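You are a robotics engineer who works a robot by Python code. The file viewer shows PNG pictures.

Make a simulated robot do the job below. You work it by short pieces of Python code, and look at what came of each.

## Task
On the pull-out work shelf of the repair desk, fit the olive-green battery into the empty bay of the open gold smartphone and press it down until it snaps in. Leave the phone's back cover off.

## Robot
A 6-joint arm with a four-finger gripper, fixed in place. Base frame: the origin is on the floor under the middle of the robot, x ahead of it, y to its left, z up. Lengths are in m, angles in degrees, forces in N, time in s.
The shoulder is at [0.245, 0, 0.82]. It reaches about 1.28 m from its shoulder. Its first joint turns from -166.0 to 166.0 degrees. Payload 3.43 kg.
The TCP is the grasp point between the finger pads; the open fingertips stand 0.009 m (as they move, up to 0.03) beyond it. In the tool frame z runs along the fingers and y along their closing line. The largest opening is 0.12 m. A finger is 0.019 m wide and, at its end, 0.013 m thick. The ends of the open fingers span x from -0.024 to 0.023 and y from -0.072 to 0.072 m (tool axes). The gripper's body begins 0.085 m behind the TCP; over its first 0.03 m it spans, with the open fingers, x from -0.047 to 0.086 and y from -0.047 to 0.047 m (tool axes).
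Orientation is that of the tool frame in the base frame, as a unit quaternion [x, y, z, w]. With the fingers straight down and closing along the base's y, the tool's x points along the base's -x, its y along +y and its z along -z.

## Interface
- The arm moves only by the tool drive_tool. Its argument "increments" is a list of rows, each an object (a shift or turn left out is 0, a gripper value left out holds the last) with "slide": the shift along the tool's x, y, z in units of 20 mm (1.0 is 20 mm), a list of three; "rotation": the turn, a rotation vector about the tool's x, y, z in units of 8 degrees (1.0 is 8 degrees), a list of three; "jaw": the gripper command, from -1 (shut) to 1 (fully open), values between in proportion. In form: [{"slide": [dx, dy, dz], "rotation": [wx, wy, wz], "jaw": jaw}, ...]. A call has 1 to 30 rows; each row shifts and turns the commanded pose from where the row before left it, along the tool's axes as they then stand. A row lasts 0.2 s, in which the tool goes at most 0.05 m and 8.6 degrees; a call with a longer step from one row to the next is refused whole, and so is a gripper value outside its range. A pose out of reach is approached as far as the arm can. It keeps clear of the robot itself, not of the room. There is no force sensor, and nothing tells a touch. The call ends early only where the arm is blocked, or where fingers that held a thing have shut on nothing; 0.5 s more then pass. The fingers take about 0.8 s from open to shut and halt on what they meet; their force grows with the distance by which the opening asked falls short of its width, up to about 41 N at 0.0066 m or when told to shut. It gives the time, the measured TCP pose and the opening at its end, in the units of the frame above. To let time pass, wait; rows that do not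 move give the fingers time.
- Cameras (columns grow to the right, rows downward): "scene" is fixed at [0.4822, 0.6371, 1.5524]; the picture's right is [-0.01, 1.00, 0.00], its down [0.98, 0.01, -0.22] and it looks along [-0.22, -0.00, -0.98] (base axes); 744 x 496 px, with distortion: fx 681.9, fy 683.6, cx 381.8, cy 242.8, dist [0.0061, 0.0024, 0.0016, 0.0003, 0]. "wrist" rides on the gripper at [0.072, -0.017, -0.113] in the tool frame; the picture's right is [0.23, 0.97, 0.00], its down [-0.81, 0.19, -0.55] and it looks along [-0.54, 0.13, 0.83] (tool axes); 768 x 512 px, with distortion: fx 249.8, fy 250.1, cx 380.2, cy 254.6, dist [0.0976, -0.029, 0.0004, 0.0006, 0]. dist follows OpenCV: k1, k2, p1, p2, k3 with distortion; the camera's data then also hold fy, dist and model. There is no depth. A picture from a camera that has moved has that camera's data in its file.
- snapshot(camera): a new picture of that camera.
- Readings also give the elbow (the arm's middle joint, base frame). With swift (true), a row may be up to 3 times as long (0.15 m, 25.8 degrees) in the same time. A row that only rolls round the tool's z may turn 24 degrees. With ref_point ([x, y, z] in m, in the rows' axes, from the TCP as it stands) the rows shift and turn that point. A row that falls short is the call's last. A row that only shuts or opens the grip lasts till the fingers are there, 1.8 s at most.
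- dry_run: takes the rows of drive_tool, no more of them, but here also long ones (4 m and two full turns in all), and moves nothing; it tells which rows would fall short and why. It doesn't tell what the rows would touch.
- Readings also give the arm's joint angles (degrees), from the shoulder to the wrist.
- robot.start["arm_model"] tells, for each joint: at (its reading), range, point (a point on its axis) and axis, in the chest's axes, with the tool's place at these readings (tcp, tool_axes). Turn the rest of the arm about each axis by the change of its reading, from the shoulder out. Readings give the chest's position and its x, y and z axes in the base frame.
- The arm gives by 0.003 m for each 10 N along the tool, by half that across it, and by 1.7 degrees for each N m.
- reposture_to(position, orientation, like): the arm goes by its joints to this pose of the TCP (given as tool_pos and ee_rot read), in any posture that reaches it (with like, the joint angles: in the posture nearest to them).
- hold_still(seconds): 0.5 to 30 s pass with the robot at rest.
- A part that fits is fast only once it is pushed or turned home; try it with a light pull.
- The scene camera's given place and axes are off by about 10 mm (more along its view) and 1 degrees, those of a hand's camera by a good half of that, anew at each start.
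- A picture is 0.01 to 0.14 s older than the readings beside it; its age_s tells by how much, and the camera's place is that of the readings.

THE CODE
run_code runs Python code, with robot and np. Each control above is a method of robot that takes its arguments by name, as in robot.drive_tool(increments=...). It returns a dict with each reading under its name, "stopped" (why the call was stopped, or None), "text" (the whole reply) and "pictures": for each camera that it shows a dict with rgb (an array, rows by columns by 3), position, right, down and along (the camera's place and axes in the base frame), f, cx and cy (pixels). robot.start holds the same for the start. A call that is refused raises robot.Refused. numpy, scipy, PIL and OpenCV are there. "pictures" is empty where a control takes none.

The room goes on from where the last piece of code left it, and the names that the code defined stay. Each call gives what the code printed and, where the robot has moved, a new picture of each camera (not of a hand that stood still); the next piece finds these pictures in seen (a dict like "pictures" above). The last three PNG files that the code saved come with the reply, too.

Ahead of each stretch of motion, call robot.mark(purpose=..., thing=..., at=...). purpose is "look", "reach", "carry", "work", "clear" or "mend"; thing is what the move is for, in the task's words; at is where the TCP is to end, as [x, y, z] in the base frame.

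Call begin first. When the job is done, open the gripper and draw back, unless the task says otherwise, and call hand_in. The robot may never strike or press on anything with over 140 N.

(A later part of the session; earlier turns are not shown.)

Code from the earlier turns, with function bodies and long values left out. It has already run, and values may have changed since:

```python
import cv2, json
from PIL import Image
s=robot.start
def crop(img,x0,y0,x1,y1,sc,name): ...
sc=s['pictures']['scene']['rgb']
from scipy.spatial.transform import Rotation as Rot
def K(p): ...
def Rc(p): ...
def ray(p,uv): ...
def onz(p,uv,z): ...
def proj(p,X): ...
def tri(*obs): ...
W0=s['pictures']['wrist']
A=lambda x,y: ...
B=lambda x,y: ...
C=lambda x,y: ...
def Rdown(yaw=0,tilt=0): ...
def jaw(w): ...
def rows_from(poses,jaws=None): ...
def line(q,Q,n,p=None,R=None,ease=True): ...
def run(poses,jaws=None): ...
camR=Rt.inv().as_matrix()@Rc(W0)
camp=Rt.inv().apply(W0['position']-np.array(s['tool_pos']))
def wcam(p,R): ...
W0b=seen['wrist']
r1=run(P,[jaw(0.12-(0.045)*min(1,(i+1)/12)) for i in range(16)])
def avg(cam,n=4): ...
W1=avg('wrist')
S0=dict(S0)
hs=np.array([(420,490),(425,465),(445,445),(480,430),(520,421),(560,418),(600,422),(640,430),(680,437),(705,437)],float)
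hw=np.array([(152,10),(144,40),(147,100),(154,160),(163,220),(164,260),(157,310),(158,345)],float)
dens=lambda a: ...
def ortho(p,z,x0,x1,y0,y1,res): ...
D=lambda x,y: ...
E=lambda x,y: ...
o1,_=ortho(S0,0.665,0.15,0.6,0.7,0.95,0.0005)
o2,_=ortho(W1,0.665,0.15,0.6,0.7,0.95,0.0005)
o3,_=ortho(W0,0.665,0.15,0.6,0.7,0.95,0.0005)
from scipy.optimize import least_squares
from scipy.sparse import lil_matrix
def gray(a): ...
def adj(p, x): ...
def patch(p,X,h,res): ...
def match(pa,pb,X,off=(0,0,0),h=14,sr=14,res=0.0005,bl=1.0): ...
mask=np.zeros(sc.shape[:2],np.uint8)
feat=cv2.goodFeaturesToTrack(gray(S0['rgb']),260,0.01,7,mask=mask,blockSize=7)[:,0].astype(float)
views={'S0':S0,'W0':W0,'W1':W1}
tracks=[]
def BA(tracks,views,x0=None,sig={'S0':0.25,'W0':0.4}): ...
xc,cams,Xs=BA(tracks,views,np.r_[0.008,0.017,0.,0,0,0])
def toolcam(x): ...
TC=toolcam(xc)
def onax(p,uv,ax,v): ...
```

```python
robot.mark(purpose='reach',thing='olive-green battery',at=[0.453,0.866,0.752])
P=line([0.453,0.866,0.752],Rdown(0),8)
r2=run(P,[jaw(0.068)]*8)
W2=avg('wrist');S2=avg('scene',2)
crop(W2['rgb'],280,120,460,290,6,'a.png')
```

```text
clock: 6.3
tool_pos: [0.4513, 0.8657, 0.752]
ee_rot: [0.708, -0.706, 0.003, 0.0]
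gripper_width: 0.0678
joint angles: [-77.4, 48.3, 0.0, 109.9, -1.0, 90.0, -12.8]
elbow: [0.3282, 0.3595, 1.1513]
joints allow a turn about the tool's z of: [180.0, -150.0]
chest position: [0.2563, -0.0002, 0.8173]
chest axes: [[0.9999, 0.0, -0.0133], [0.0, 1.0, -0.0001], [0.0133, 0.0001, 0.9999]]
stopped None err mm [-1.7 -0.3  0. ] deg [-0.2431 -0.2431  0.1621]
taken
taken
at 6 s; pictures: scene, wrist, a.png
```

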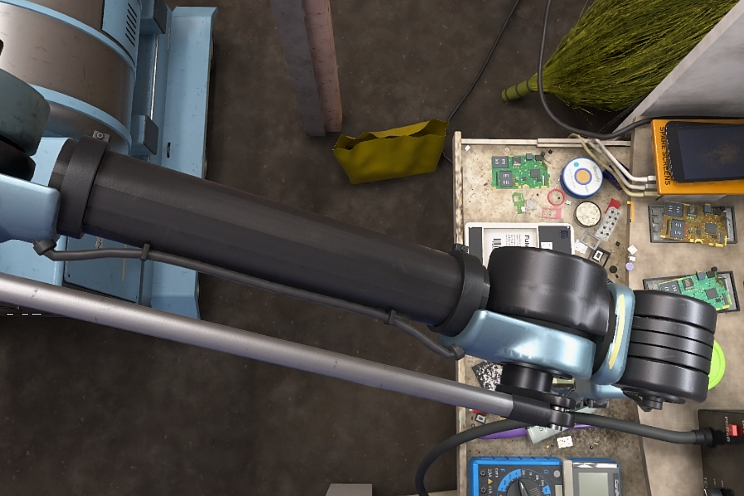

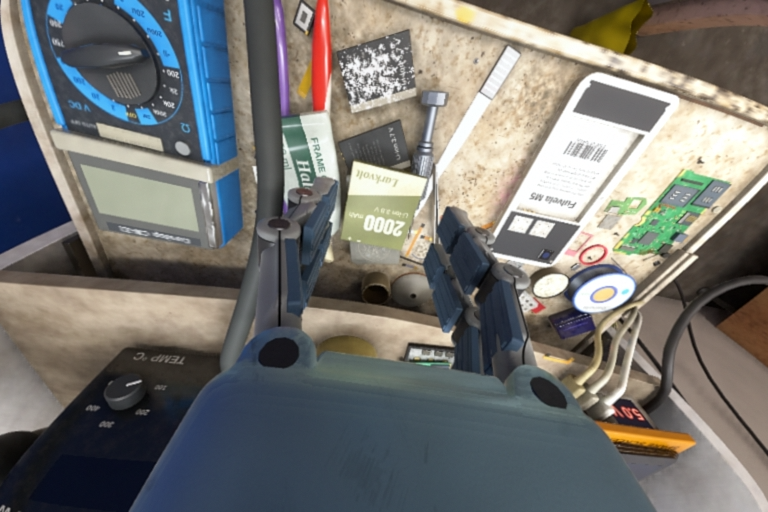

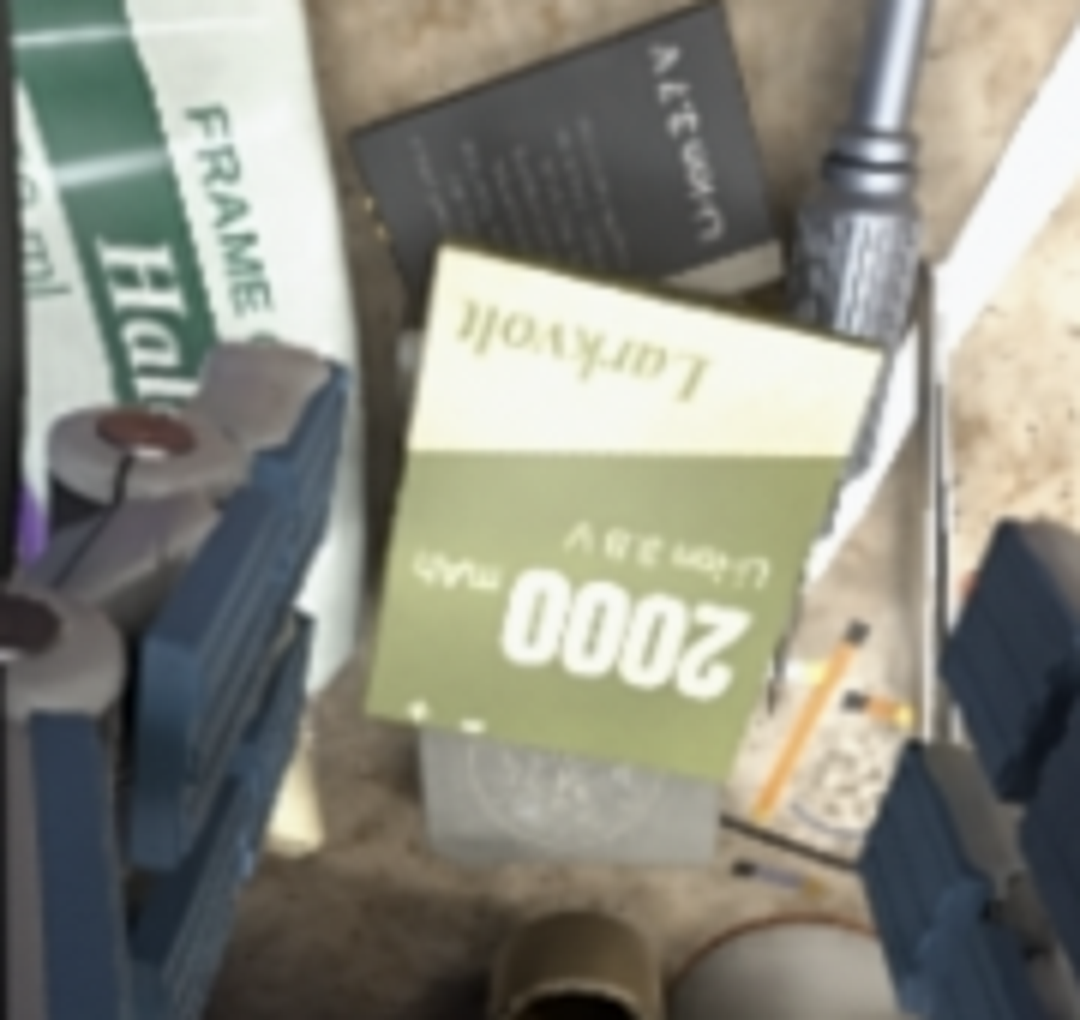

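```python
views['W2']=W2
cams['W2']=adj(W2,xc[6:12])
def ncc(a,b):
    a=a-a.mean((0,1));b=b-b.mean((0,1));return (a*b).sum()/np.sqrt((a*a).sum()*(b*b).sum()+1e-9)
def inview(p,X):
    c=(X-p['position'])@Rc(p)
    if c[2]<=0 or np.hypot(c[0],c[1])/c[2]>1.7:return False
    u=proj(p,X)[0];return 12<u[0]<756 and 12<u[1]<500
def build(cams,keys,thr=0.88):
    tr=[]
    for u in feat:
        best=(-9,None)
        for z in np.arange(0.64,0.70,0.002):
            X=onz(cams['S0'],u,z);a=cv2.GaussianBlur(patch(cams['S0'],X,7,0.001),(0,0),0.8)
            scv=sum(max(0.4,ncc(a,cv2.GaussianBlur(patch(cams[k],X,7,0.001),(0,0),0.8))) if inview(cams[k],X) else 0.4 for k in keys)
            if scv>best[0]:best=(scv,X)
        X=best[1];t={'S0':u}
        for k in keys:
            if not inview(cams[k],X):continue
            v,c=match(cams['S0'],cams[k],X,h=12,sr=7,bl=1.5)
            if c>thr:t[k]=v
        if len(t)>=3:tr.append((X,t))
    return tr
feat=cv2.goodFeaturesToTrack(gray(S0['rgb']),450,0.004,6,mask=mask,blockSize=7)[:,0].astype(float)
tracks=build(cams,['W0','W1','W2']);print(len(tracks))
xc,cams,Xs=BA(tracks,views,xc)
F=lambda x,y:(280+x/6-.5,120+y/6-.5)
bc=[tri((cams['S0'],a),(cams['W2'],b)) for a,b in [(B(538,582),F(441,246)),(B(524,266),F(884,350)),(B(893,268),F(727,783)),(B(915,583),F(365,712))]]
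for b in bc:print(b)
print('batt',tri((cams['W2'],F(441,246)),(cams['W1'],E(430,590))))
print('batt2',tri((cams['W2'],F(727,783)),(cams['W0'],C(418,703))))
print('sim',tri((cams['S0'],A(682,512)),(cams['W0'],C(498,467)),(cams['W1'],D(299,682))))
print(np.percentile(Xs[:,2],[10,25,50,75,90]))
```

```text
154
it 34 cost 236.80335989557523 526 
scene [ 0.0018  0.0022  0.0156 -0.0174  0.01   -0.0063] 
wrist [-0.0021 -0.0024 -0.0025 -0.0077  0.0043 -0.0019] 
sd [0.0012 0.0024 0.0033 0.0017 0.0022 0.0031] pt sd [0.0012 0.0011 0.0041]
S0 154 0.08632116810799345
W0 68 0.19134844499924059
W1 128 0.09523669744018484
W2 144 0.06892654080108318
(array([0.4807, 0.8377, 0.6844]), [0.00010131717146391962, 0.00010131717146387228])
(array([0.4256, 0.8378, 0.681 ]), [0.00029471960418173484, 0.00029471960418180136])
(array([0.4251, 0.9054, 0.6764]), [0.00016595689122054694, 0.00016595689122077687])
(array([0.4802, 0.9064, 0.6765]), [0.00017179779470120955, 0.00017179779470114298])
batt (array([0.4809, 0.8383, 0.6808]), [0.00018160709995362827, 0.00018160709995378862])
batt2 (array([0.4248, 0.9071, 0.6728]), [0.0006676595598617309, 0.0006676595598617184])
sim (array([0.3282, 0.8619, 0.6645]), [0.0002189778572526876, 0.00015679717781512249, 0.0003030677746400228])
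[0.6531 0.6533 0.6585 0.6652 0.6897]
at 6 s; pictures: none, as the robot has not moved
```

```python
W0a=dict(W0);W0a['rgb']=np.mean([W0['rgb'],W0b['rgb']],0).round().astype(np.uint8)
def tiles(items,name,h=20,scl=10,cols=4,gam=0.7):
    T=[]
    for img,(u,v) in items:
        c=img[v-h:v+h,u-h:u+h].astype(np.float32)/255
        c=(cv2.resize(c,None,fx=scl,fy=scl,interpolation=cv2.INTER_CUBIC).clip(0,1)**gam*255).astype(np.uint8);T.append(c)
    while len(T)%cols:T.append(np.zeros_like(T[0]))
    Image.fromarray(np.vstack([np.hstack(T[i:i+cols]) for i in range(0,len(T),cols)])).save(name)
kn=[(W0a,(162,233)),(W0a,(226,192)),(W0a,(547,260)),(W0a,(603,314)),(W1,(268,223)),(W1,(296,191)),(W1,(489,234)),(W1,(522,274)),(W2,(280,224)),(W2,(304,192)),(W2,(482,231)),(W2,(511,270))]
tiles([(p['rgb'],c) for p,c in kn],'a.png')
tp=[(W0a,(272,188)),(W0a,(275,235)),(W0a,(495,240)),(W0a,(472,277)),(W1,(322,190)),(W1,(322,228)),(W1,(450,220)),(W1,(435,256)),(W2,(328,190)),(W2,(327,228)),(W2,(445,218)),(W2,(431,254))]
tiles([(p['rgb'],c) for p,c in tp],'b.png')
```

```text
at 6 s; pictures: a.png, b.png
```

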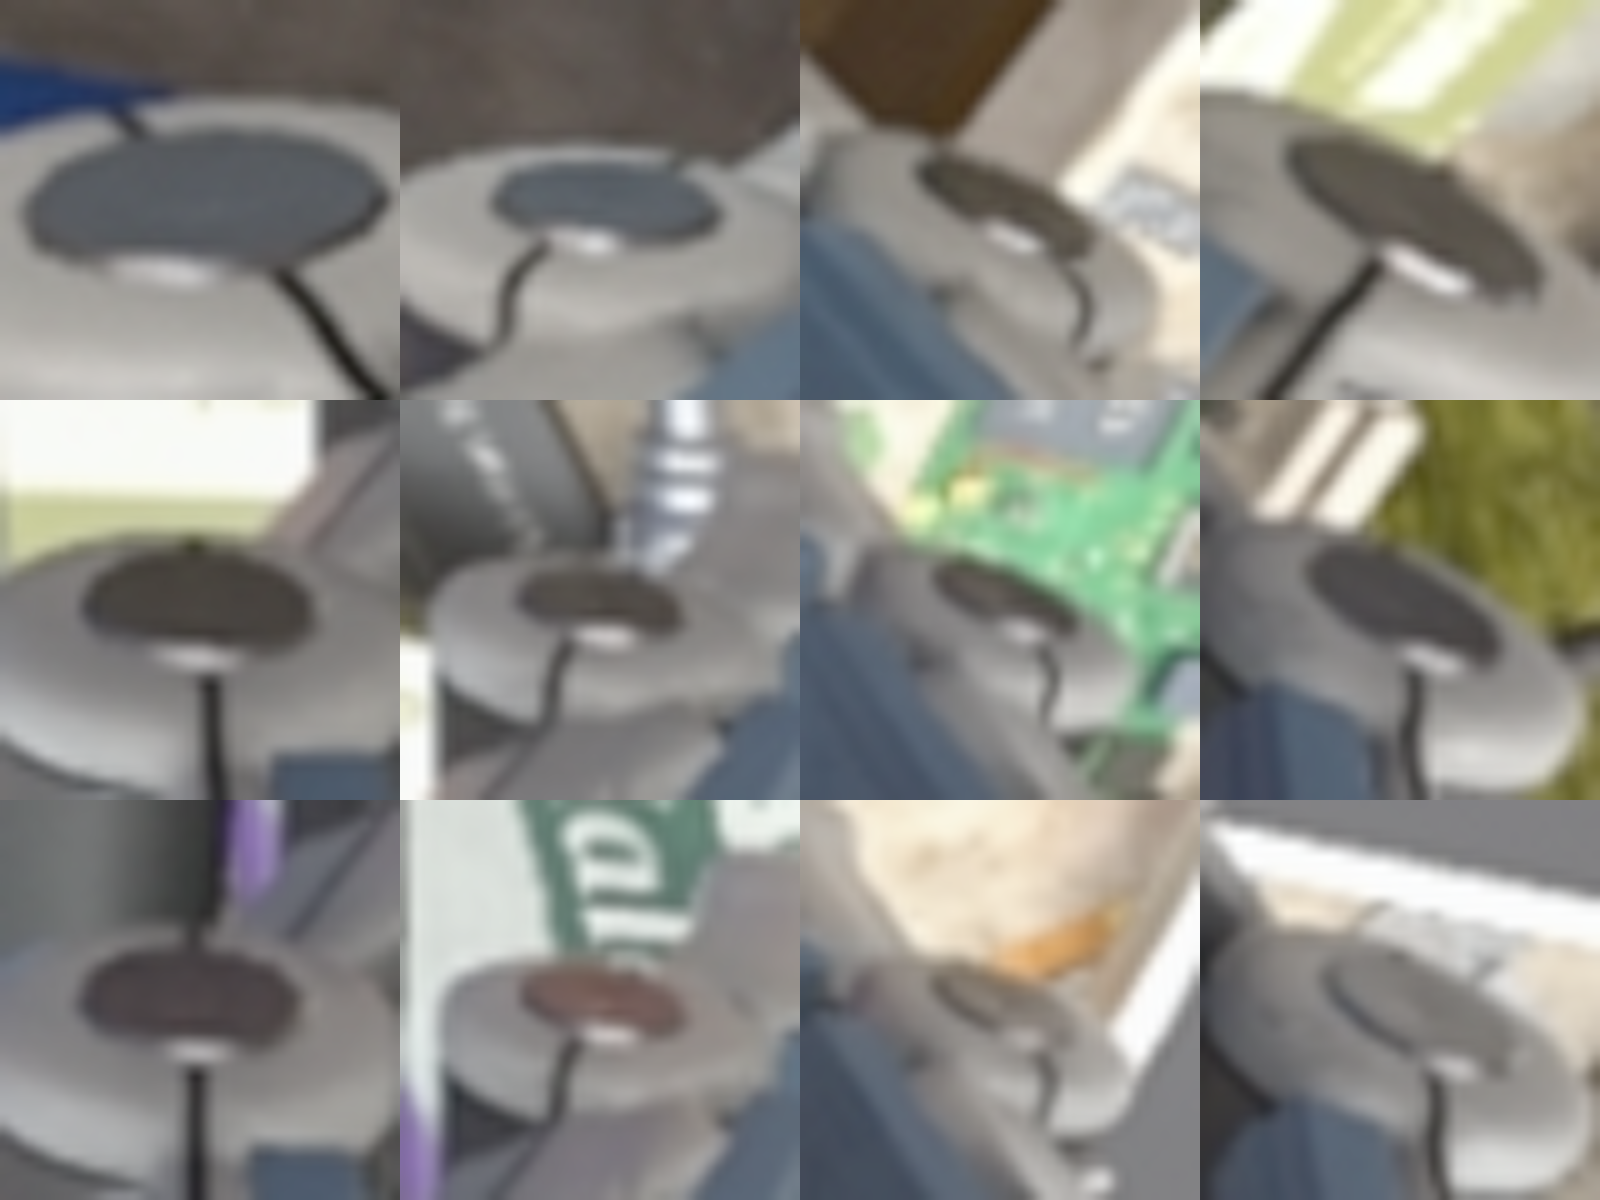

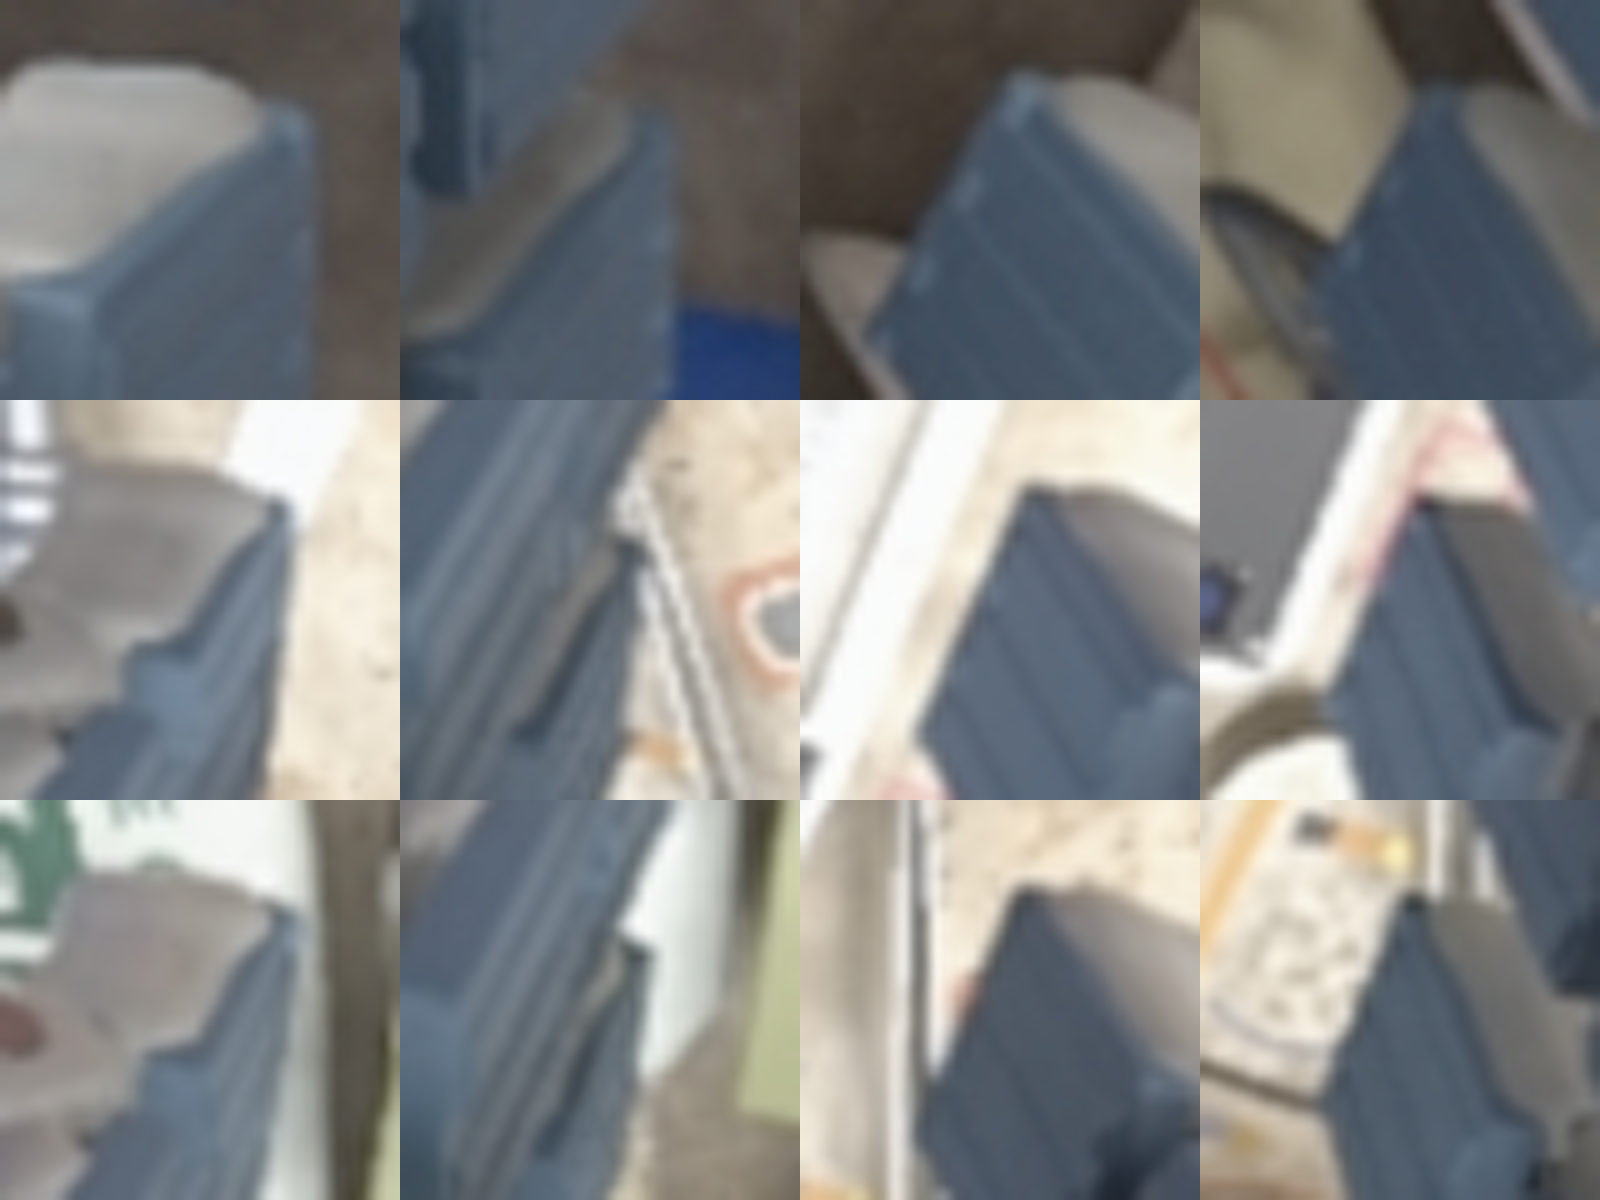

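```python
def tl(items,i,x,y,h=20,scl=10,cols=4):
    u,v=items[i][1];return np.array([u-h+(x-(i%cols)*2*h*scl)/scl-.5,v-h+(y-(i//cols)*2*h*scl)/scl-.5])
kp=[(207,200),(607,203),(1006,205),(1415,216),(198,600),(600,598),(1005,598),(1404,604),(190,998),(602,1000),(1002,1002),(1418,1010)]
kuv=np.array([tl(kn,i,*p) for i,p in enumerate(kp)]).reshape(3,4,2)
tpp=[(314,112),(672,117),(1010,72),(1418,88),(295,502),(645,545),(1022,486),(1413,494),(301,912),(655,950),(1013,888),(1402,895)]
tuv=np.array([tl(tp,i,*p) for i,p in enumerate(tpp)]).reshape(3,4,2)
ws=[0.1194,0.0749,0.0678]
TC=toolcam(xc)
def fm(x,ret=False):
    c=dict(TC);c['position']=TC['position']+np.array([0,x[0],0]);c=adj(c,np.r_[0,0,0,x[1:4]])
    dz=[x[4],x[5],0];f=x[6:18].reshape(4,3);out=[x[1:4]/0.002,[(f[2,2]-f[3,2])/0.0002,(f[2,1]-f[3,1])/0.0001,(f[2,1]-0.0001)/PS]]
    for i,w in enumerate(ws):
        for j,(ul,ur) in enumerate([(kuv[i,0],kuv[i,3]),(kuv[i,1],kuv[i,2]),(tuv[i,0],tuv[i,2]),(tuv[i,1],tuv[i,3])]):
            X=[[f[j,0],sg*(w/2+f[j,1]),f[j,2]+dz[i]] for sg in(-1,1)]
            out.append((proj(c,X)-[ul,ur]).ravel()/(0.25 if j<2 else 0.4))
    return c if ret else np.concatenate(out)
for PS in (1,0.0002):
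    r=least_squares(fm,np.r_[0,0,0,0,-.02,-.001,.023,.014,-.033,.023,.013,0,.022,0,.029,-.006,0,.029],x_scale=.001)
    sd=np.sqrt(np.diag(np.linalg.inv(r.jac.T@r.jac)))
    print(r.cost,r.x[:6],'\n',r.x[6:].reshape(4,3),sd[6:].reshape(4,3)[2],fm(r.x,True)['position']);print(r.fun.round(1))
fx=r.x
# battery plane by photometric fit
def samp(p,X,bl):
    im=cv2.GaussianBlur(p['rgb'][...,2].astype(np.float32),(0,0),bl)
    from scipy.ndimage import map_coordinates
    uv=proj(p,X);return map_coordinates(im,[uv[:,1],uv[:,0]],order=1)
for nm,u in [('Lark1',B(572,420)),('Lark2',B(583,520)),('2',B(780,320)),('0',B(788,460)),('mAh',B(765,530)),('Li',B(705,330)),('V',B(712,430)),('pm',B(890,515))]:
    X=onz(cams['S0'],u,0.678);out=[]
    for k in('W2','W1','W0'):
        v,c=match(cams['S0'],cams[k],X,h=14,sr=8,res=0.0004,bl=1.5)
        if c>0.8:out.append((k,round(float(c),2),tri((cams['S0'],u),(cams[k],v))[0]))
    print(nm,out)
```

```text
14.250740838018125 [-0.0001  0.0005 -0.0008  0.0036 -0.0181 -0.0012] 
 [[ 0.0234  0.0136 -0.0326]
 [ 0.0233  0.0128  0.0015]
 [ 0.0217  0.0007  0.0327]
 [-0.0066  0.0007  0.0327]] [0.0003 0.0002 0.0007] [ 0.0736 -0.0212 -0.117 ]
[ 0.3 -0.4  1.8  0.  -0.   0.  -1.  -0.8 -0.8  0.4 -0.1 -0.5 -1.  -0.5
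 -0.4  1.6 -0.7  1.3  0.9  1.4  0.7  0.   0.1  0.4 -0.4 -0.   0.3  1.
  0.7 -0.1  0.4 -0.1  0.3 -1.3 -0.2 -0.3 -0.2 -0.3  0.9 -0.2  0.3  0.2
  0.6 -0.1  1.4  0.8 -0.4 -0.5  0.7 -1.6 -0.9 -0.7 -0.3 -0.2]
16.376081444849685 [-0.0001 -0.0002 -0.0007  0.0035 -0.018  -0.0011] 
 [[ 0.0235  0.0135 -0.0329]
 [ 0.0234  0.0127  0.0012]
 [ 0.0219  0.0004  0.0319]
 [-0.0062  0.0004  0.0319]] [0.0003 0.0001 0.0005] [ 0.0736 -0.0212 -0.117 ]
[-0.1 -0.3  1.8 -0.  -0.3  1.5 -1.4 -1.  -0.9  0.1 -0.4 -0.7 -1.  -0.7
 -0.4  1.6 -0.4  1.4  0.9  1.4  1.   0.   0.2  0.5 -0.4  0.   0.4  1.1
  0.6 -0.1  0.9  0.   0.2 -1.3  0.2 -0.2 -0.3 -0.3  1.   0.1  0.3  0.3
  0.8  0.   1.3  0.8  0.2 -0.3  0.5 -1.6 -0.4 -0.6 -0.5 -0.2]
Lark1 [('W2', 0.96, array([0.4526, 0.8456, 0.6811]))]
Lark2 [('W2', 0.94, array([0.4698, 0.8473, 0.6793])), ('W1', 0.93, array([0.4698, 0.8469, 0.6809]))]
2 [('W2', 0.97, array([0.4344, 0.8841, 0.6783]))]
0 [('W2', 0.9, array([0.459 , 0.8844, 0.6782]))]
mAh [('W2', 0.94, array([0.4712, 0.8795, 0.6792]))]
Li [('W2', 0.83, array([0.4364, 0.8708, 0.6777]))]
V [('W2', 0.89, array([0.4539, 0.8712, 0.678 ]))]
pm [('W2', 0.92, array([0.4683, 0.9018, 0.6788]))]
at 6 s; pictures: none, as the robot has not moved
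```

```python
W0['tp']=np.array(s['tool_pos']);W0['tq']=s['ee_rot']
for p in (W0,W1,W2):
    R=Rot.from_quat(p['tq']);print(R.inv().apply(p['position']-p['tp']),Rot.from_matrix(R.inv().as_matrix()@Rc(p)@camR.T).as_rotvec(degrees=True))
print(W0b['position'],W0['position'],r1['pictures'].keys(),[ (k,v['position']) for k,v in r2['pictures'].items()],W2['position'])
print(xc[12:].reshape(-1,6))
q=robot.snapshot(camera='wrist');print({k:v for k,v in q.items() if k!='pictures'},q['pictures']['wrist']['position'])
low=Xs[(Xs[:,2]<0.6542)&(Xs[:,2]>0.652)];co=np.linalg.lstsq(np.c_[low[:,:2]-[.38,.84],np.ones(len(low))],low[:,2],rcond=None)[0];print(len(low),co)
```

```text
[ 0.0708 -0.0182 -0.1163] [-0. -0.  0.]
[ 0.0718 -0.0188 -0.1143] [-0.1198 -0.0329  0.0206]
[ 0.0727 -0.0188 -0.1149] [-0.1079 -0.029  -0.052 ]
[0.1991 0.3545 1.0686] [0.1991 0.3545 1.0686] dict_keys([]) [] [0.4698 0.7935 0.8673]
[[ 0.     -0.0001  0.0001 -0.0001 -0.0003 -0.0001]
 [ 0.      0.0001 -0.0002  0.0002  0.0005 -0.0004]
 [-0.0001 -0.      0.0001 -0.0002 -0.0001  0.0005]]
{'stopped': None, 'text': 'taken', 'taken': ''} [0.4698 0.7935 0.8673]
57 [0.0011 0.0036 0.6533]
at 6 s; pictures: none, as the robot has not moved
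```

```python
for nm,u,z in [('tin',B(965,400),.673),('tinc',B(1020,500),.673),('tinc2',B(975,285),.673),('barcode',A(330,418),.659),('Fulv',A(540,360),.659),('M5',A(545,490),.659),('text',A(450,400),.659),('sim1',A(678,407),.664),('sim2',A(682,512),.664),('cam',A(797,310),.664),('dk1',A(135,262),.664),('dk2',A(140,570),.664),('dk3',A(225,262),.664),('dk4',A(230,570),.664),('dk5',A(630,583),.664),('dk6',A(617,254),.664),('dk7',A(845,580),.664)]:
    X=onz(cams['S0'],u,z);out=[]
    for k in('W2','W1','W0'):
        v,c=match(cams['S0'],cams[k],X,h=12,sr=8,res=0.0004,bl=1.8)
        if c>0.75:out.append((k,round(float(c),2),tri((cams['S0'],u),(cams[k],v))[0]))
    print(nm,out)
o=[ortho(cams[k],0.6785,0.41,0.50,0.82,0.935,0.00015)[0] for k in('S0','W2','W1','W0')]
Image.fromarray(np.vstack([np.hstack(o[:2]),np.hstack(o[2:])])).save('a.png')
o=[ortho(cams[k],0.6635,0.265,0.355,0.76,0.875,0.00015)[0] for k in('S0','W2','W1','W0')]
o=[((a/255.)**2.5*255).astype(np.uint8) for a in o]
Image.fromarray(np.vstack([np.hstack(o[:2]),np.hstack(o[2:])])).save('b.png');print(o[0].shape)
```

```text
tin [('W2', 0.82, array([0.4478, 0.9188, 0.6708]))]
tinc []
tinc2 [('W2', 0.91, array([0.4274, 0.9215, 0.6713]))]
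barcode []
Fulv [('W2', 0.93, array([0.2985, 0.8376, 0.6587])), ('W1', 0.9, array([0.2986, 0.8371, 0.6604])), ('W0', 0.86, array([0.2984, 0.8376, 0.6585]))]
M5 [('W2', 0.97, array([0.3232, 0.8376, 0.6587])), ('W1', 0.96, array([0.323 , 0.8379, 0.6576])), ('W0', 0.9, array([0.3235, 0.8375, 0.6588]))]
text []
sim1 []
sim2 [('W1', 0.82, array([0.328 , 0.8616, 0.6647]))]
cam []
dk1 [('W2', 0.99, array([0.2812, 0.7612, 0.6615])), ('W1', 0.99, array([0.2809, 0.7613, 0.66  ])), ('W0', 0.98, array([0.2816, 0.761 , 0.6621]))]
dk2 [('W2', 0.99, array([0.3398, 0.7612, 0.6618])), ('W1', 0.99, array([0.339 , 0.7618, 0.6573])), ('W0', 0.96, array([0.3398, 0.7611, 0.6619]))]
dk3 [('W2', 0.95, array([0.2812, 0.7778, 0.6618])), ('W1', 0.99, array([0.2809, 0.7781, 0.6611])), ('W0', 0.9, array([0.2813, 0.778 , 0.662 ]))]
dk4 [('W2', 0.98, array([0.3397, 0.7777, 0.6626])), ('W1', 0.99, array([0.3385, 0.7789, 0.6551])), ('W0', 0.96, array([0.3396, 0.7778, 0.6617]))]
dk5 [('W2', 0.99, array([0.3415, 0.8516, 0.6646])), ('W1', 0.99, array([0.3416, 0.8513, 0.6654])), ('W0', 0.96, array([0.3414, 0.8515, 0.6649]))]
dk6 [('W2', 0.99, array([0.2791, 0.8517, 0.6641])), ('W1', 0.99, array([0.2795, 0.8513, 0.665 ])), ('W0', 0.98, array([0.2794, 0.8512, 0.665 ]))]
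dk7 [('W1', 0.96, array([0.3407, 0.8911, 0.6656])), ('W0', 0.9, array([0.3409, 0.891 , 0.6652]))]
(600, 767, 3)
at 6 s; pictures: a.png, b.png
```

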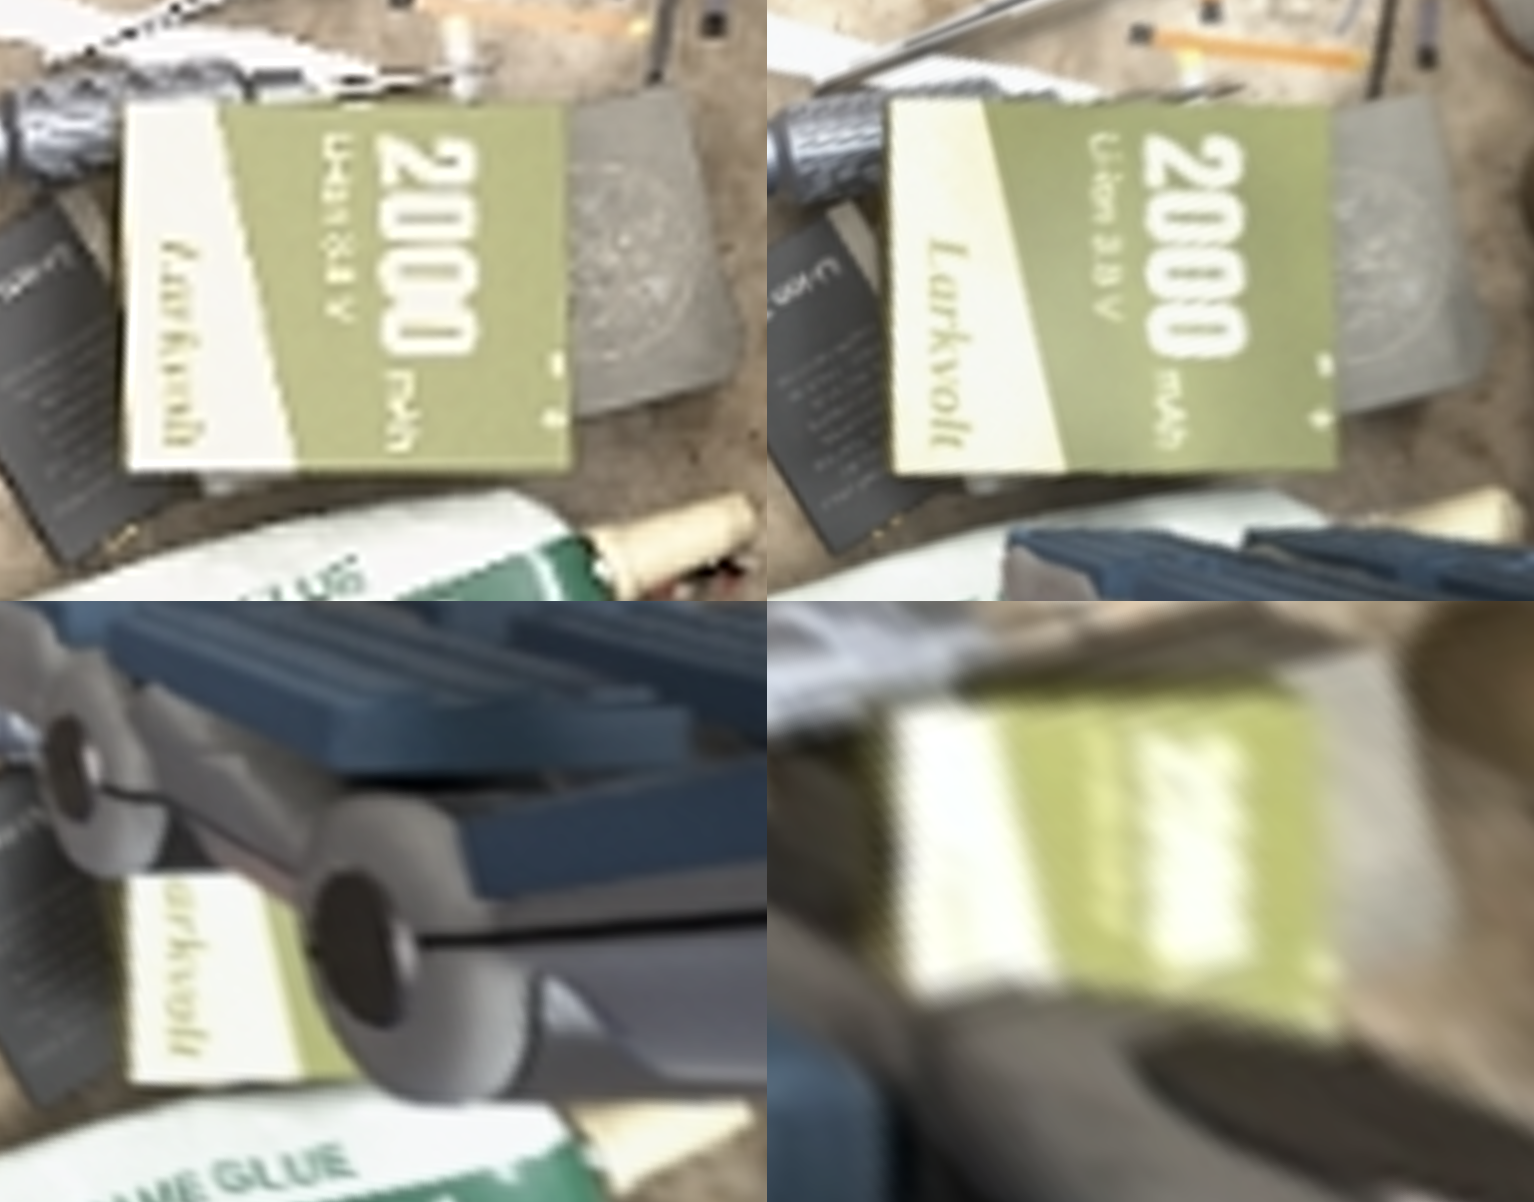

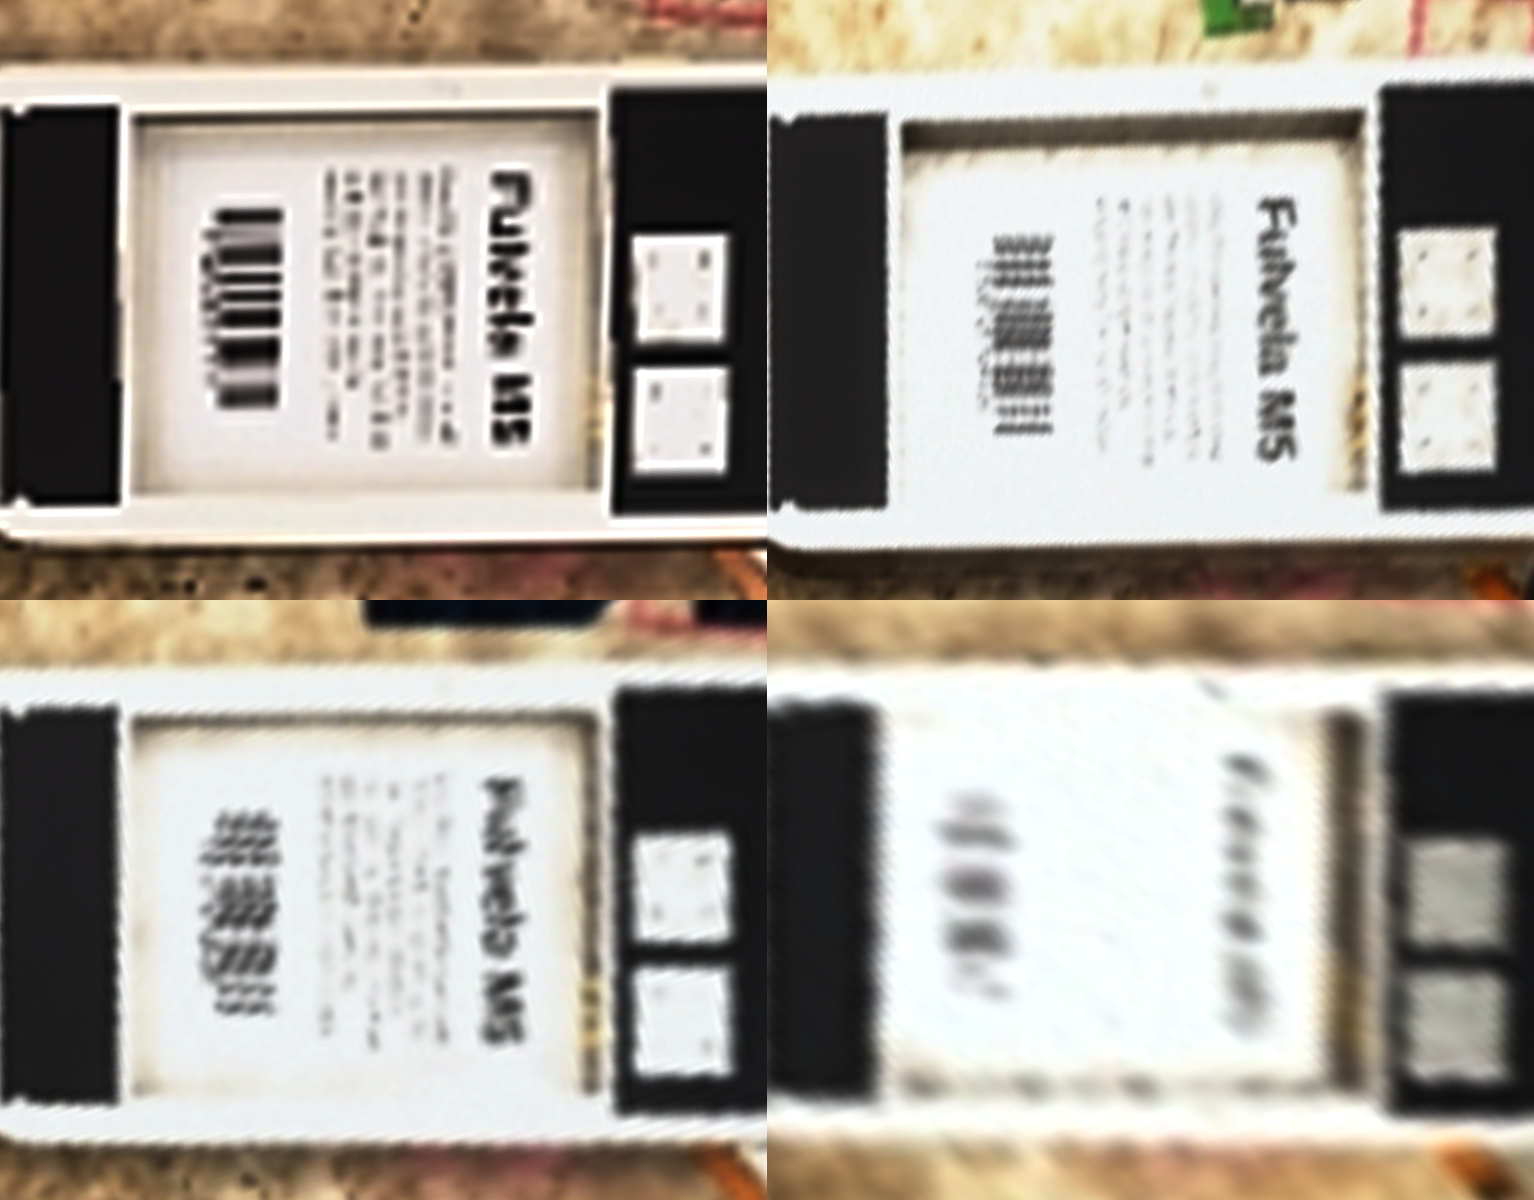

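```python
from scipy.ndimage import map_coordinates,gaussian_filter
def lin(a): return (a.astype(np.float64)/255)**2.2
def edge_pts(p,Xa,Xb,n=30,hw=2.5,ch=None,t0=.06,t1=.94,g=2.2):
    im=(p['rgb'].astype(float)/255)**g;out=[]
    for t in np.linspace(t0,t1,n):
        X=Xa+(Xb-Xa)*t;u,u2=proj(p,[X,X+(Xb-Xa)*.01]);d=(u2-u)/np.linalg.norm(u2-u);nr=np.array([-d[1],d[0]])
        ss=np.arange(-hw,hw+.01,.1);pr=0
        for a in(-1,0,1):
            q=u+a*d*.7+ss[:,None]*nr
            pr=pr+np.array([map_coordinates(im[int(u[1])-12:int(u[1])+13,int(u[0])-12:int(u[0])+13,c],[q[:,1]-int(u[1])+12,q[:,0]-int(u[0])+12],order=3) for c in range(3)]).T/3
        gr=np.gradient(pr,axis=0);m=np.linalg.norm(gr,axis=1) if ch is None else gr@np.array(ch);i=m.argmax()
        if 0<i<len(ss)-1: out.append((t,*(u+ss[i]*nr),m[i]*10,ss[i]))
    return np.array(out)
def rect(x):
    R=Rot.from_euler('xyz',x[3:6],degrees=True);w,l=x[6]/2,x[7]/2
    return x[:3]+R.apply([[-w,-l,0],[w,-l,0],[w,l,0],[-w,l,0]])
def eres(p,Xa,Xb,E_):
    n=cv2.undistortPointsIter(E_[:,None,1:3].copy(),K(p),np.array(p['dist']),None,None,(3,100,1e-9))[:,0]
    N=Rc(p).T@np.cross(Xa-p['position'],Xb-p['position']);return (n@N[:2]+N[2])/np.hypot(*N[:2])*p['f']
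def fitrect(x,use,cams,prior=None,hw=(2.5,1.5),show=True):
    for h in hw:
        c=rect(x);Es={(k,e):edge_pts(cams[k],c[e],c[(e+1)%4],hw=h,t0=a,t1=b) for k,e,a,b in use}
        def f(y):
            c=rect(y);o=[eres(cams[k],c[e],c[(e+1)%4],E_)/0.2 for (k,e),E_ in Es.items() if len(E_)]
            o=np.concatenate(o);o=np.sign(o)*np.sqrt(2*np.log1p(o*o/2))
            return np.r_[o,prior(y)] if prior else o
        r=least_squares(f,x,x_scale=[1e-3]*3+[1]*3+[1e-3]*2);x=r.x
    if show:print(x,'\n sd',np.sqrt(np.diag(np.linalg.pinv(r.jac.T@r.jac))),r.cost,len(r.fun))
    return x,Es
xb=np.array([0.4529,0.8718,0.679,-2.7,0,-0.5,0.0553,0.0667])
use=[(k,e,.05,.95) for k in('S0','W2') for e in range(4)]
xb1,Es=fitrect(xb,use,cams)
xb2,Es=fitrect(xb,use+[('W1',0,.5,.95),('W1',1,.03,.45)],cams)
c=rect(xb2)
for (k,e),E_ in Es.items():print(k,e,eres(cams[k],c[e],c[(e+1)%4],E_).round(1))
use=[(k,e,a,b) for k in('S0','W2') for e,a,b in[(0,.05,.95),(1,.42,.97),(2,.05,.95),(3,.03,.75)]]
xb3,Es=fitrect(xb,use+[('W1',0,.5,.95)],cams)
```

```text
[ 0.4525  0.8707  0.683  -9.0706 -1.2166  0.358   0.0555  0.0696] 
 sd [0.     0.0001 0.0003 0.5183 0.2104 0.056  0.0001 0.0003] 137.03495387570365 228
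[ 0.4527  0.8714  0.6799 -3.3693 -1.0573  0.483   0.0554  0.0671] 
 sd [0.     0.0001 0.0001 0.2547 0.2378 0.0613 0.0001 0.0001] 151.47297832311287 286
S0 0 [-0.3 -0.2 -0.1 -0.1 -0.  -0.   0.1  0.2  0.2  0.3  0.3  0.2 -0.1 -0.3
 -0.3 -0.2 -0.2 -0.1 -0.1  0.   0.1  0.1  0.2  0.3  0.3  0.3  0.  -0.2
 -0.3 -0.2]
S0 1 [-0.2 -0.2 -0.2 -0.1 -0.1 -0.1 -0.1 -0.1 -0.1 -0.1 -0.1 -0.2 -0.2 -0.2
 -0.2 -0.2 -0.2 -0.2 -0.1 -0.2 -0.2 -0.1 -0.1 -0.1 -0.1 -0.1 -0.1 -0.
 -0.  -0.1]
S0 2 [ 0.1  0.1  0.1  0.1  0.2  0.3  0.  -0.3 -0.3 -0.3 -0.1 -0.1  0.   0.1
  0.3  0.3  0.   0.  -0.4 -0.3 -0.1 -0.1 -0.1  0.1  0.   0.1  0.1  0.
 -0.3 -0.3]
S0 3 [ 0.2  0.2  0.2 -1.   0.2  0.6 -0.6  1.   0.8  0.8  0.2 -0.1  1.6  1.7
  1.7  1.6  0.7  0.6  0.  -0.1 -0.2]
W2 0 [-0.2 -0.2 -0.1 -0.2 -0.  -0.1  0.1 -0.1  0.  -0.1  0.  -0.1 -0.1 -0.3
 -0.2 -0.3 -0.2  0.  -0.2  0.  -0.1 -0.1  0.1  0.   0.1  0.1  0.   0.1
  0.   0.1]
W2 1 [ 0.   0.1  0.  -0.1  0.  -0.1  0.1 -0.   0.1  0.1  0.3  0.1 -0.2 -0.
  0.2  0.2  0.2  0.2  0.3  0.1  0.1  0.1  0.   0.1  0.1 -0.1 -0.3 -0.
 -0.1  0.1]
W2 2 [ 0.1  0.3 -0.4 -0.4 -0.2 -0.1 -0.1 -0.  -0.2 -0.3  0.4  0.3  0.2 -0.1
  0.2 -0.   0.9  0.1  0.   1.2  0.9  1.1 -0.7  0.2 -0.4  0.  -0.1 -0.3
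  0. ]
W2 3 [-0.4 -0.7 -0.7 -0.5 -0.7  1.4  0.8  0.2  1.7  1.7  1.7  1.5  0.9  0.2
 -0.1 -0.5 -0.1  1.6  1.2  1.1  0.9 -0.5 -0.3 -0.3 -0.3 -0.4]
W1 0 [ 0.1  0.1  0.1  0.1  0.1  0.1  0.2  0.1  0.1  0.1  0.1  0.1  0.1 -0.
 -0.  -0.  -0.  -0.  -0.   0.1  0.1  0.1  0.1  0.1  0.1  0.1  0.1  0.1
  0.1  0.1]
W1 1 [-0.1 -0.1  0.   0.1  0.2  0.2  0.2  0.2  0.2  0.2  0.2  0.2  0.1  0.1
  0.1  0.   0.  -0.1 -0.1 -0.1  0.   0.   0.   0.  -0.1 -0.1 -0.1 -0.1
 -0.1 -0.2]
[ 0.4521  0.8715  0.6796 -3.2893 -1.707   0.1906  0.0564  0.0671] 
 sd [0.0001 0.0001 0.0002 0.293  0.3311 0.102  0.0001 0.0002] 177.5622536625237 266
at 6 s; pictures: none, as the robot has not moved
```

```python
def photo(ref,p,c0,n0,box,blur,fit=(0,1,2)):
    # warp ref (sharp) into the pixels of p through a plane; blur and tone curve are fitted too
    x0,x1,y0,y1=box
    zz=lambda X,Y,q:c0[2]+q[0]*1e-3+(X-c0[0])*(n0[0]+q[1]*.01745)+(Y-c0[1])*(n0[1]+q[2]*.01745)
    cs=np.array([[x0,y0],[x1,y0],[x1,y1],[x0,y1]]);uv=proj(p,np.c_[cs,zz(cs[:,0],cs[:,1],[0,0,0])])
    u0,v0=np.floor(uv.min(0)).astype(int)-5;u1,v1=np.ceil(uv.max(0)).astype(int)+5;S=4
    U,V=np.meshgrid(np.arange(u0*S,u1*S+1)/S,np.arange(v0*S,v1*S+1)/S)
    n=cv2.undistortPointsIter(np.c_[U.ravel(),V.ravel()][:,None].copy(),K(p),np.array(p['dist']),None,None,(3,100,1e-9))[:,0]
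    d=np.c_[n,np.ones(len(n))]@Rc(p).T;o=p['position']
    m=np.zeros((v1-v0+1,u1-u0+1),np.uint8);cv2.fillConvexPoly(m,np.round(uv-[u0,v0]).astype(np.int32),1);m=m>0
    obs=p['rgb'][v0:v1+1,u0:u1+1][m]/255.;L=lin(ref['rgb']).astype(np.float32)
    def f(y):
        q=np.zeros(3);q[list(fit)]=y[:len(fit)]
        a,b=n0[0]+q[1]*.01745,n0[1]+q[2]*.01745
        t=(zz(o[0],o[1],q)-o[2])/(d[:,2]-a*d[:,0]-b*d[:,1]);w=proj(ref,o+d*t[:,None]);out=[]
        for ch in range(3):
            im=map_coordinates(L[...,ch],[w[:,1],w[:,0]],order=1,output=float).reshape(U.shape)
            pr=gaussian_filter(im,abs(y[-1])*S)[::S,::S][m]**(1/2.2);Am=np.vander(pr,4)
            out.append(Am@np.linalg.lstsq(Am,obs[:,ch],rcond=None)[0]-obs[:,ch])
        return np.concatenate(out)
    from scipy.optimize._numdiff import approx_derivative
    r=least_squares(f,np.r_[np.zeros(len(fit))+.01,blur],jac=lambda y:approx_derivative(f,y,abs_step=0.02),max_nfev=15)
    q=np.zeros(3);q[list(fit)]=r.x[:len(fit)]
    sd=np.sqrt(np.diag(np.linalg.pinv(r.jac.T@r.jac)))*r.fun.std()*2
    return 'z %.4f sx %.2f sy %.2f blur %.2f rms %.3f sd %s'%(c0[2]+q[0]*1e-3,n0[0]/.01745+q[1],n0[1]/.01745+q[2],r.x[-1],r.fun.std(),sd.round(2))
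c0=[0.453,0.872,0.679]
print('W2>S0',photo(cams['W2'],cams['S0'],c0,[0,-.047],(0.428,0.478,0.841,0.903),.4))
for k in('W2','S0'):
    print(k,'>W0',photo(cams[k],adj(W0a,xc[6:12]+xc[12:18]),c0,[0,-.047],(0.429,0.464,0.844,0.901),.7))
    print(k,'>W1',photo(cams[k],cams['W1'],c0,[0,-.047],(0.455,0.478,0.841,0.863),.5,fit=(0,)))
print('floor',photo(cams['S0'],cams['W2'],[0.31,0.815,0.658],[0,.02],(0.288,0.330,0.788,0.843),.5))
print('floor',photo(cams['S0'],cams['W0'],[0.31,0.815,0.658],[0,.02],(0.288,0.332,0.79,0.841),.5))
print('top',photo(cams['S0'],cams['W2'],[0.31,0.872,0.665],[0,.02],(0.278,0.343,0.851,0.893),.5))
print('bottom',photo(cams['S0'],cams['W2'],[0.31,0.769,0.6618],[0,.02],(0.278,0.343,0.759,0.779),.5))
print('top',photo(cams['S0'],cams['W0'],[0.31,0.872,0.665],[0,.02],(0.278,0.343,0.853,0.893),.5))
print('bottom',photo(cams['S0'],cams['W0'],[0.31,0.769,0.6618],[0,.02],(0.278,0.343,0.759,0.779),.5))
```

```text
W2>S0 z 0.6789 sx 2.07 sy -2.08 blur 0.00 rms 0.028 sd [0.1  0.35 0.37 0.  ]
W2 >W0 z 0.6794 sx 1.49 sy -2.32 blur 0.85 rms 0.025 sd [0.08 0.32 0.25 0.03]
W2 >W1 z 0.6802 sx 0.00 sy -2.69 blur 0.33 rms 0.019 sd [0.07 0.04]
S0 >W0 z 0.6792 sx 2.03 sy -2.11 blur 0.86 rms 0.020 sd [0.05 0.23 0.16 0.02]
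S0 >W1 z 0.6800 sx 0.00 sy -2.69 blur 0.45 rms 0.022 sd [0.08 0.04]
floor z 0.6574 sx -1.19 sy 2.60 blur 0.92 rms 0.041 sd [0.04 0.18 0.12 0.02]
floor z 0.6580 sx 0.98 sy 1.35 blur 0.72 rms 0.026 sd [0.07 0.38 0.2  0.03]
top z 0.6645 sx -0.28 sy 0.18 blur 0.45 rms 0.051 sd [0.02 0.05 0.11 0.02]
bottom z 0.6621 sx -0.02 sy 0.02 blur 0.94 rms 0.033 sd [0.01 0.04 0.15 0.02]
top z 0.6650 sx -0.53 sy 0.39 blur 0.52 rms 0.041 sd [0.03 0.1  0.12 0.02]
bottom z 0.6619 sx 0.09 sy 1.60 blur 0.61 rms 0.024 sd [0.02 0.07 0.32 0.03]
at 6 s; pictures: none, as the robot has not moved
```

```python
sel=[i for i,X in enumerate(Xs) if 0.478<X[0]<0.53 and 0.82<X[1]<0.93]
for i in sel:print(Xs[i],list(tracks[i][1]))
for nm,a,e in [('E of GLUE',B(735,675),E(378,718)),('G',B(650,708),E(350,640)),('F',B(503,762),E(295,512)),('k',B(830,728),E(328,790)),('d',B(700,768),E(297,700)),('shoulder',B(925,670),E(360,858))]:
    print(nm,tri((cams['S0'],a),(cams['W1'],e)))
FC=fm(fx,True)
def handpose(p):
    c=adj(p,xc[6:12]);R=Rot.from_matrix(Rc(c)@Rc(FC).T);return c['position']-R.apply(FC['position']),R
pF,RF=handpose(W2);print(pF,(RF*Rdown().inv()).as_rotvec(degrees=True))
Rb=Rot.from_euler('xyz',[-2.3,-1.5,0.45],degrees=True);cb=np.array([0.4528,0.8718,0.6791])
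TIP=0.0335
Rg=Rb*Rdown();pg=cb+Rb.apply([0,0,TIP-0.003]);print(pg)
def draw(p,polys,box,scl,name):
    x0,y0,x1,y1=box;im=cv2.resize(p['rgb'][y0:y1,x0:x1],None,fx=scl,fy=scl,interpolation=cv2.INTER_CUBIC)
    for P_,col in polys:
        P_=np.array(P_);uv=(proj(p,dens(np.r_[P_,P_[:1]]))-[x0,y0]+.5)*scl-.5;cv2.polylines(im,[np.round(uv*16).astype(np.int32)],True,col,1,cv2.LINE_AA,4)
    Image.fromarray(im).save(name)
fp=[(pg+Rg.apply([[a,sg*b,TIP-.0013] for a,b in[(-.024,.034),(.023,.034),(.023,.047),(-.024,.047)]]),(255,0,0)) for sg in(-1,1)]
draw(cams['S0'],fp,(500,310,620,430),8,'a.png');draw(cams['W1'],fp,(165,140,300,275),7,'b.png')
```

```text
[0.5172 0.8233 0.668 ] ['S0', 'W1', 'W2']
[0.5127 0.8365 0.6656] ['S0', 'W1', 'W2']
[0.4943 0.8324 0.6623] ['S0', 'W1', 'W2']
E of GLUE (array([0.4966, 0.8746, 0.672 ]), [0.0005266749437156814, 0.0005266749437155296])
G (array([0.5026, 0.8601, 0.6678]), [0.0007182007684534487, 0.0007182007684531751])
F (array([0.5117, 0.8352, 0.6653]), [0.0003718764767231132, 0.000371876476722862])
k (array([0.5048, 0.8896, 0.6791]), [0.00036174216645104194, 0.0003617421664510456])
d (array([0.5109, 0.869 , 0.6764]), [0.0023547779521359263, 0.0023547779521361297])
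shoulder (array([0.4959, 0.9035, 0.6848]), [0.0016307700148852772, 0.0016307700148850152])
[0.4514 0.8638 0.7506] [-0.2064 -0.2156  0.4044]
[0.452  0.873  0.7096]
at 6 s; pictures: a.png, b.png
```

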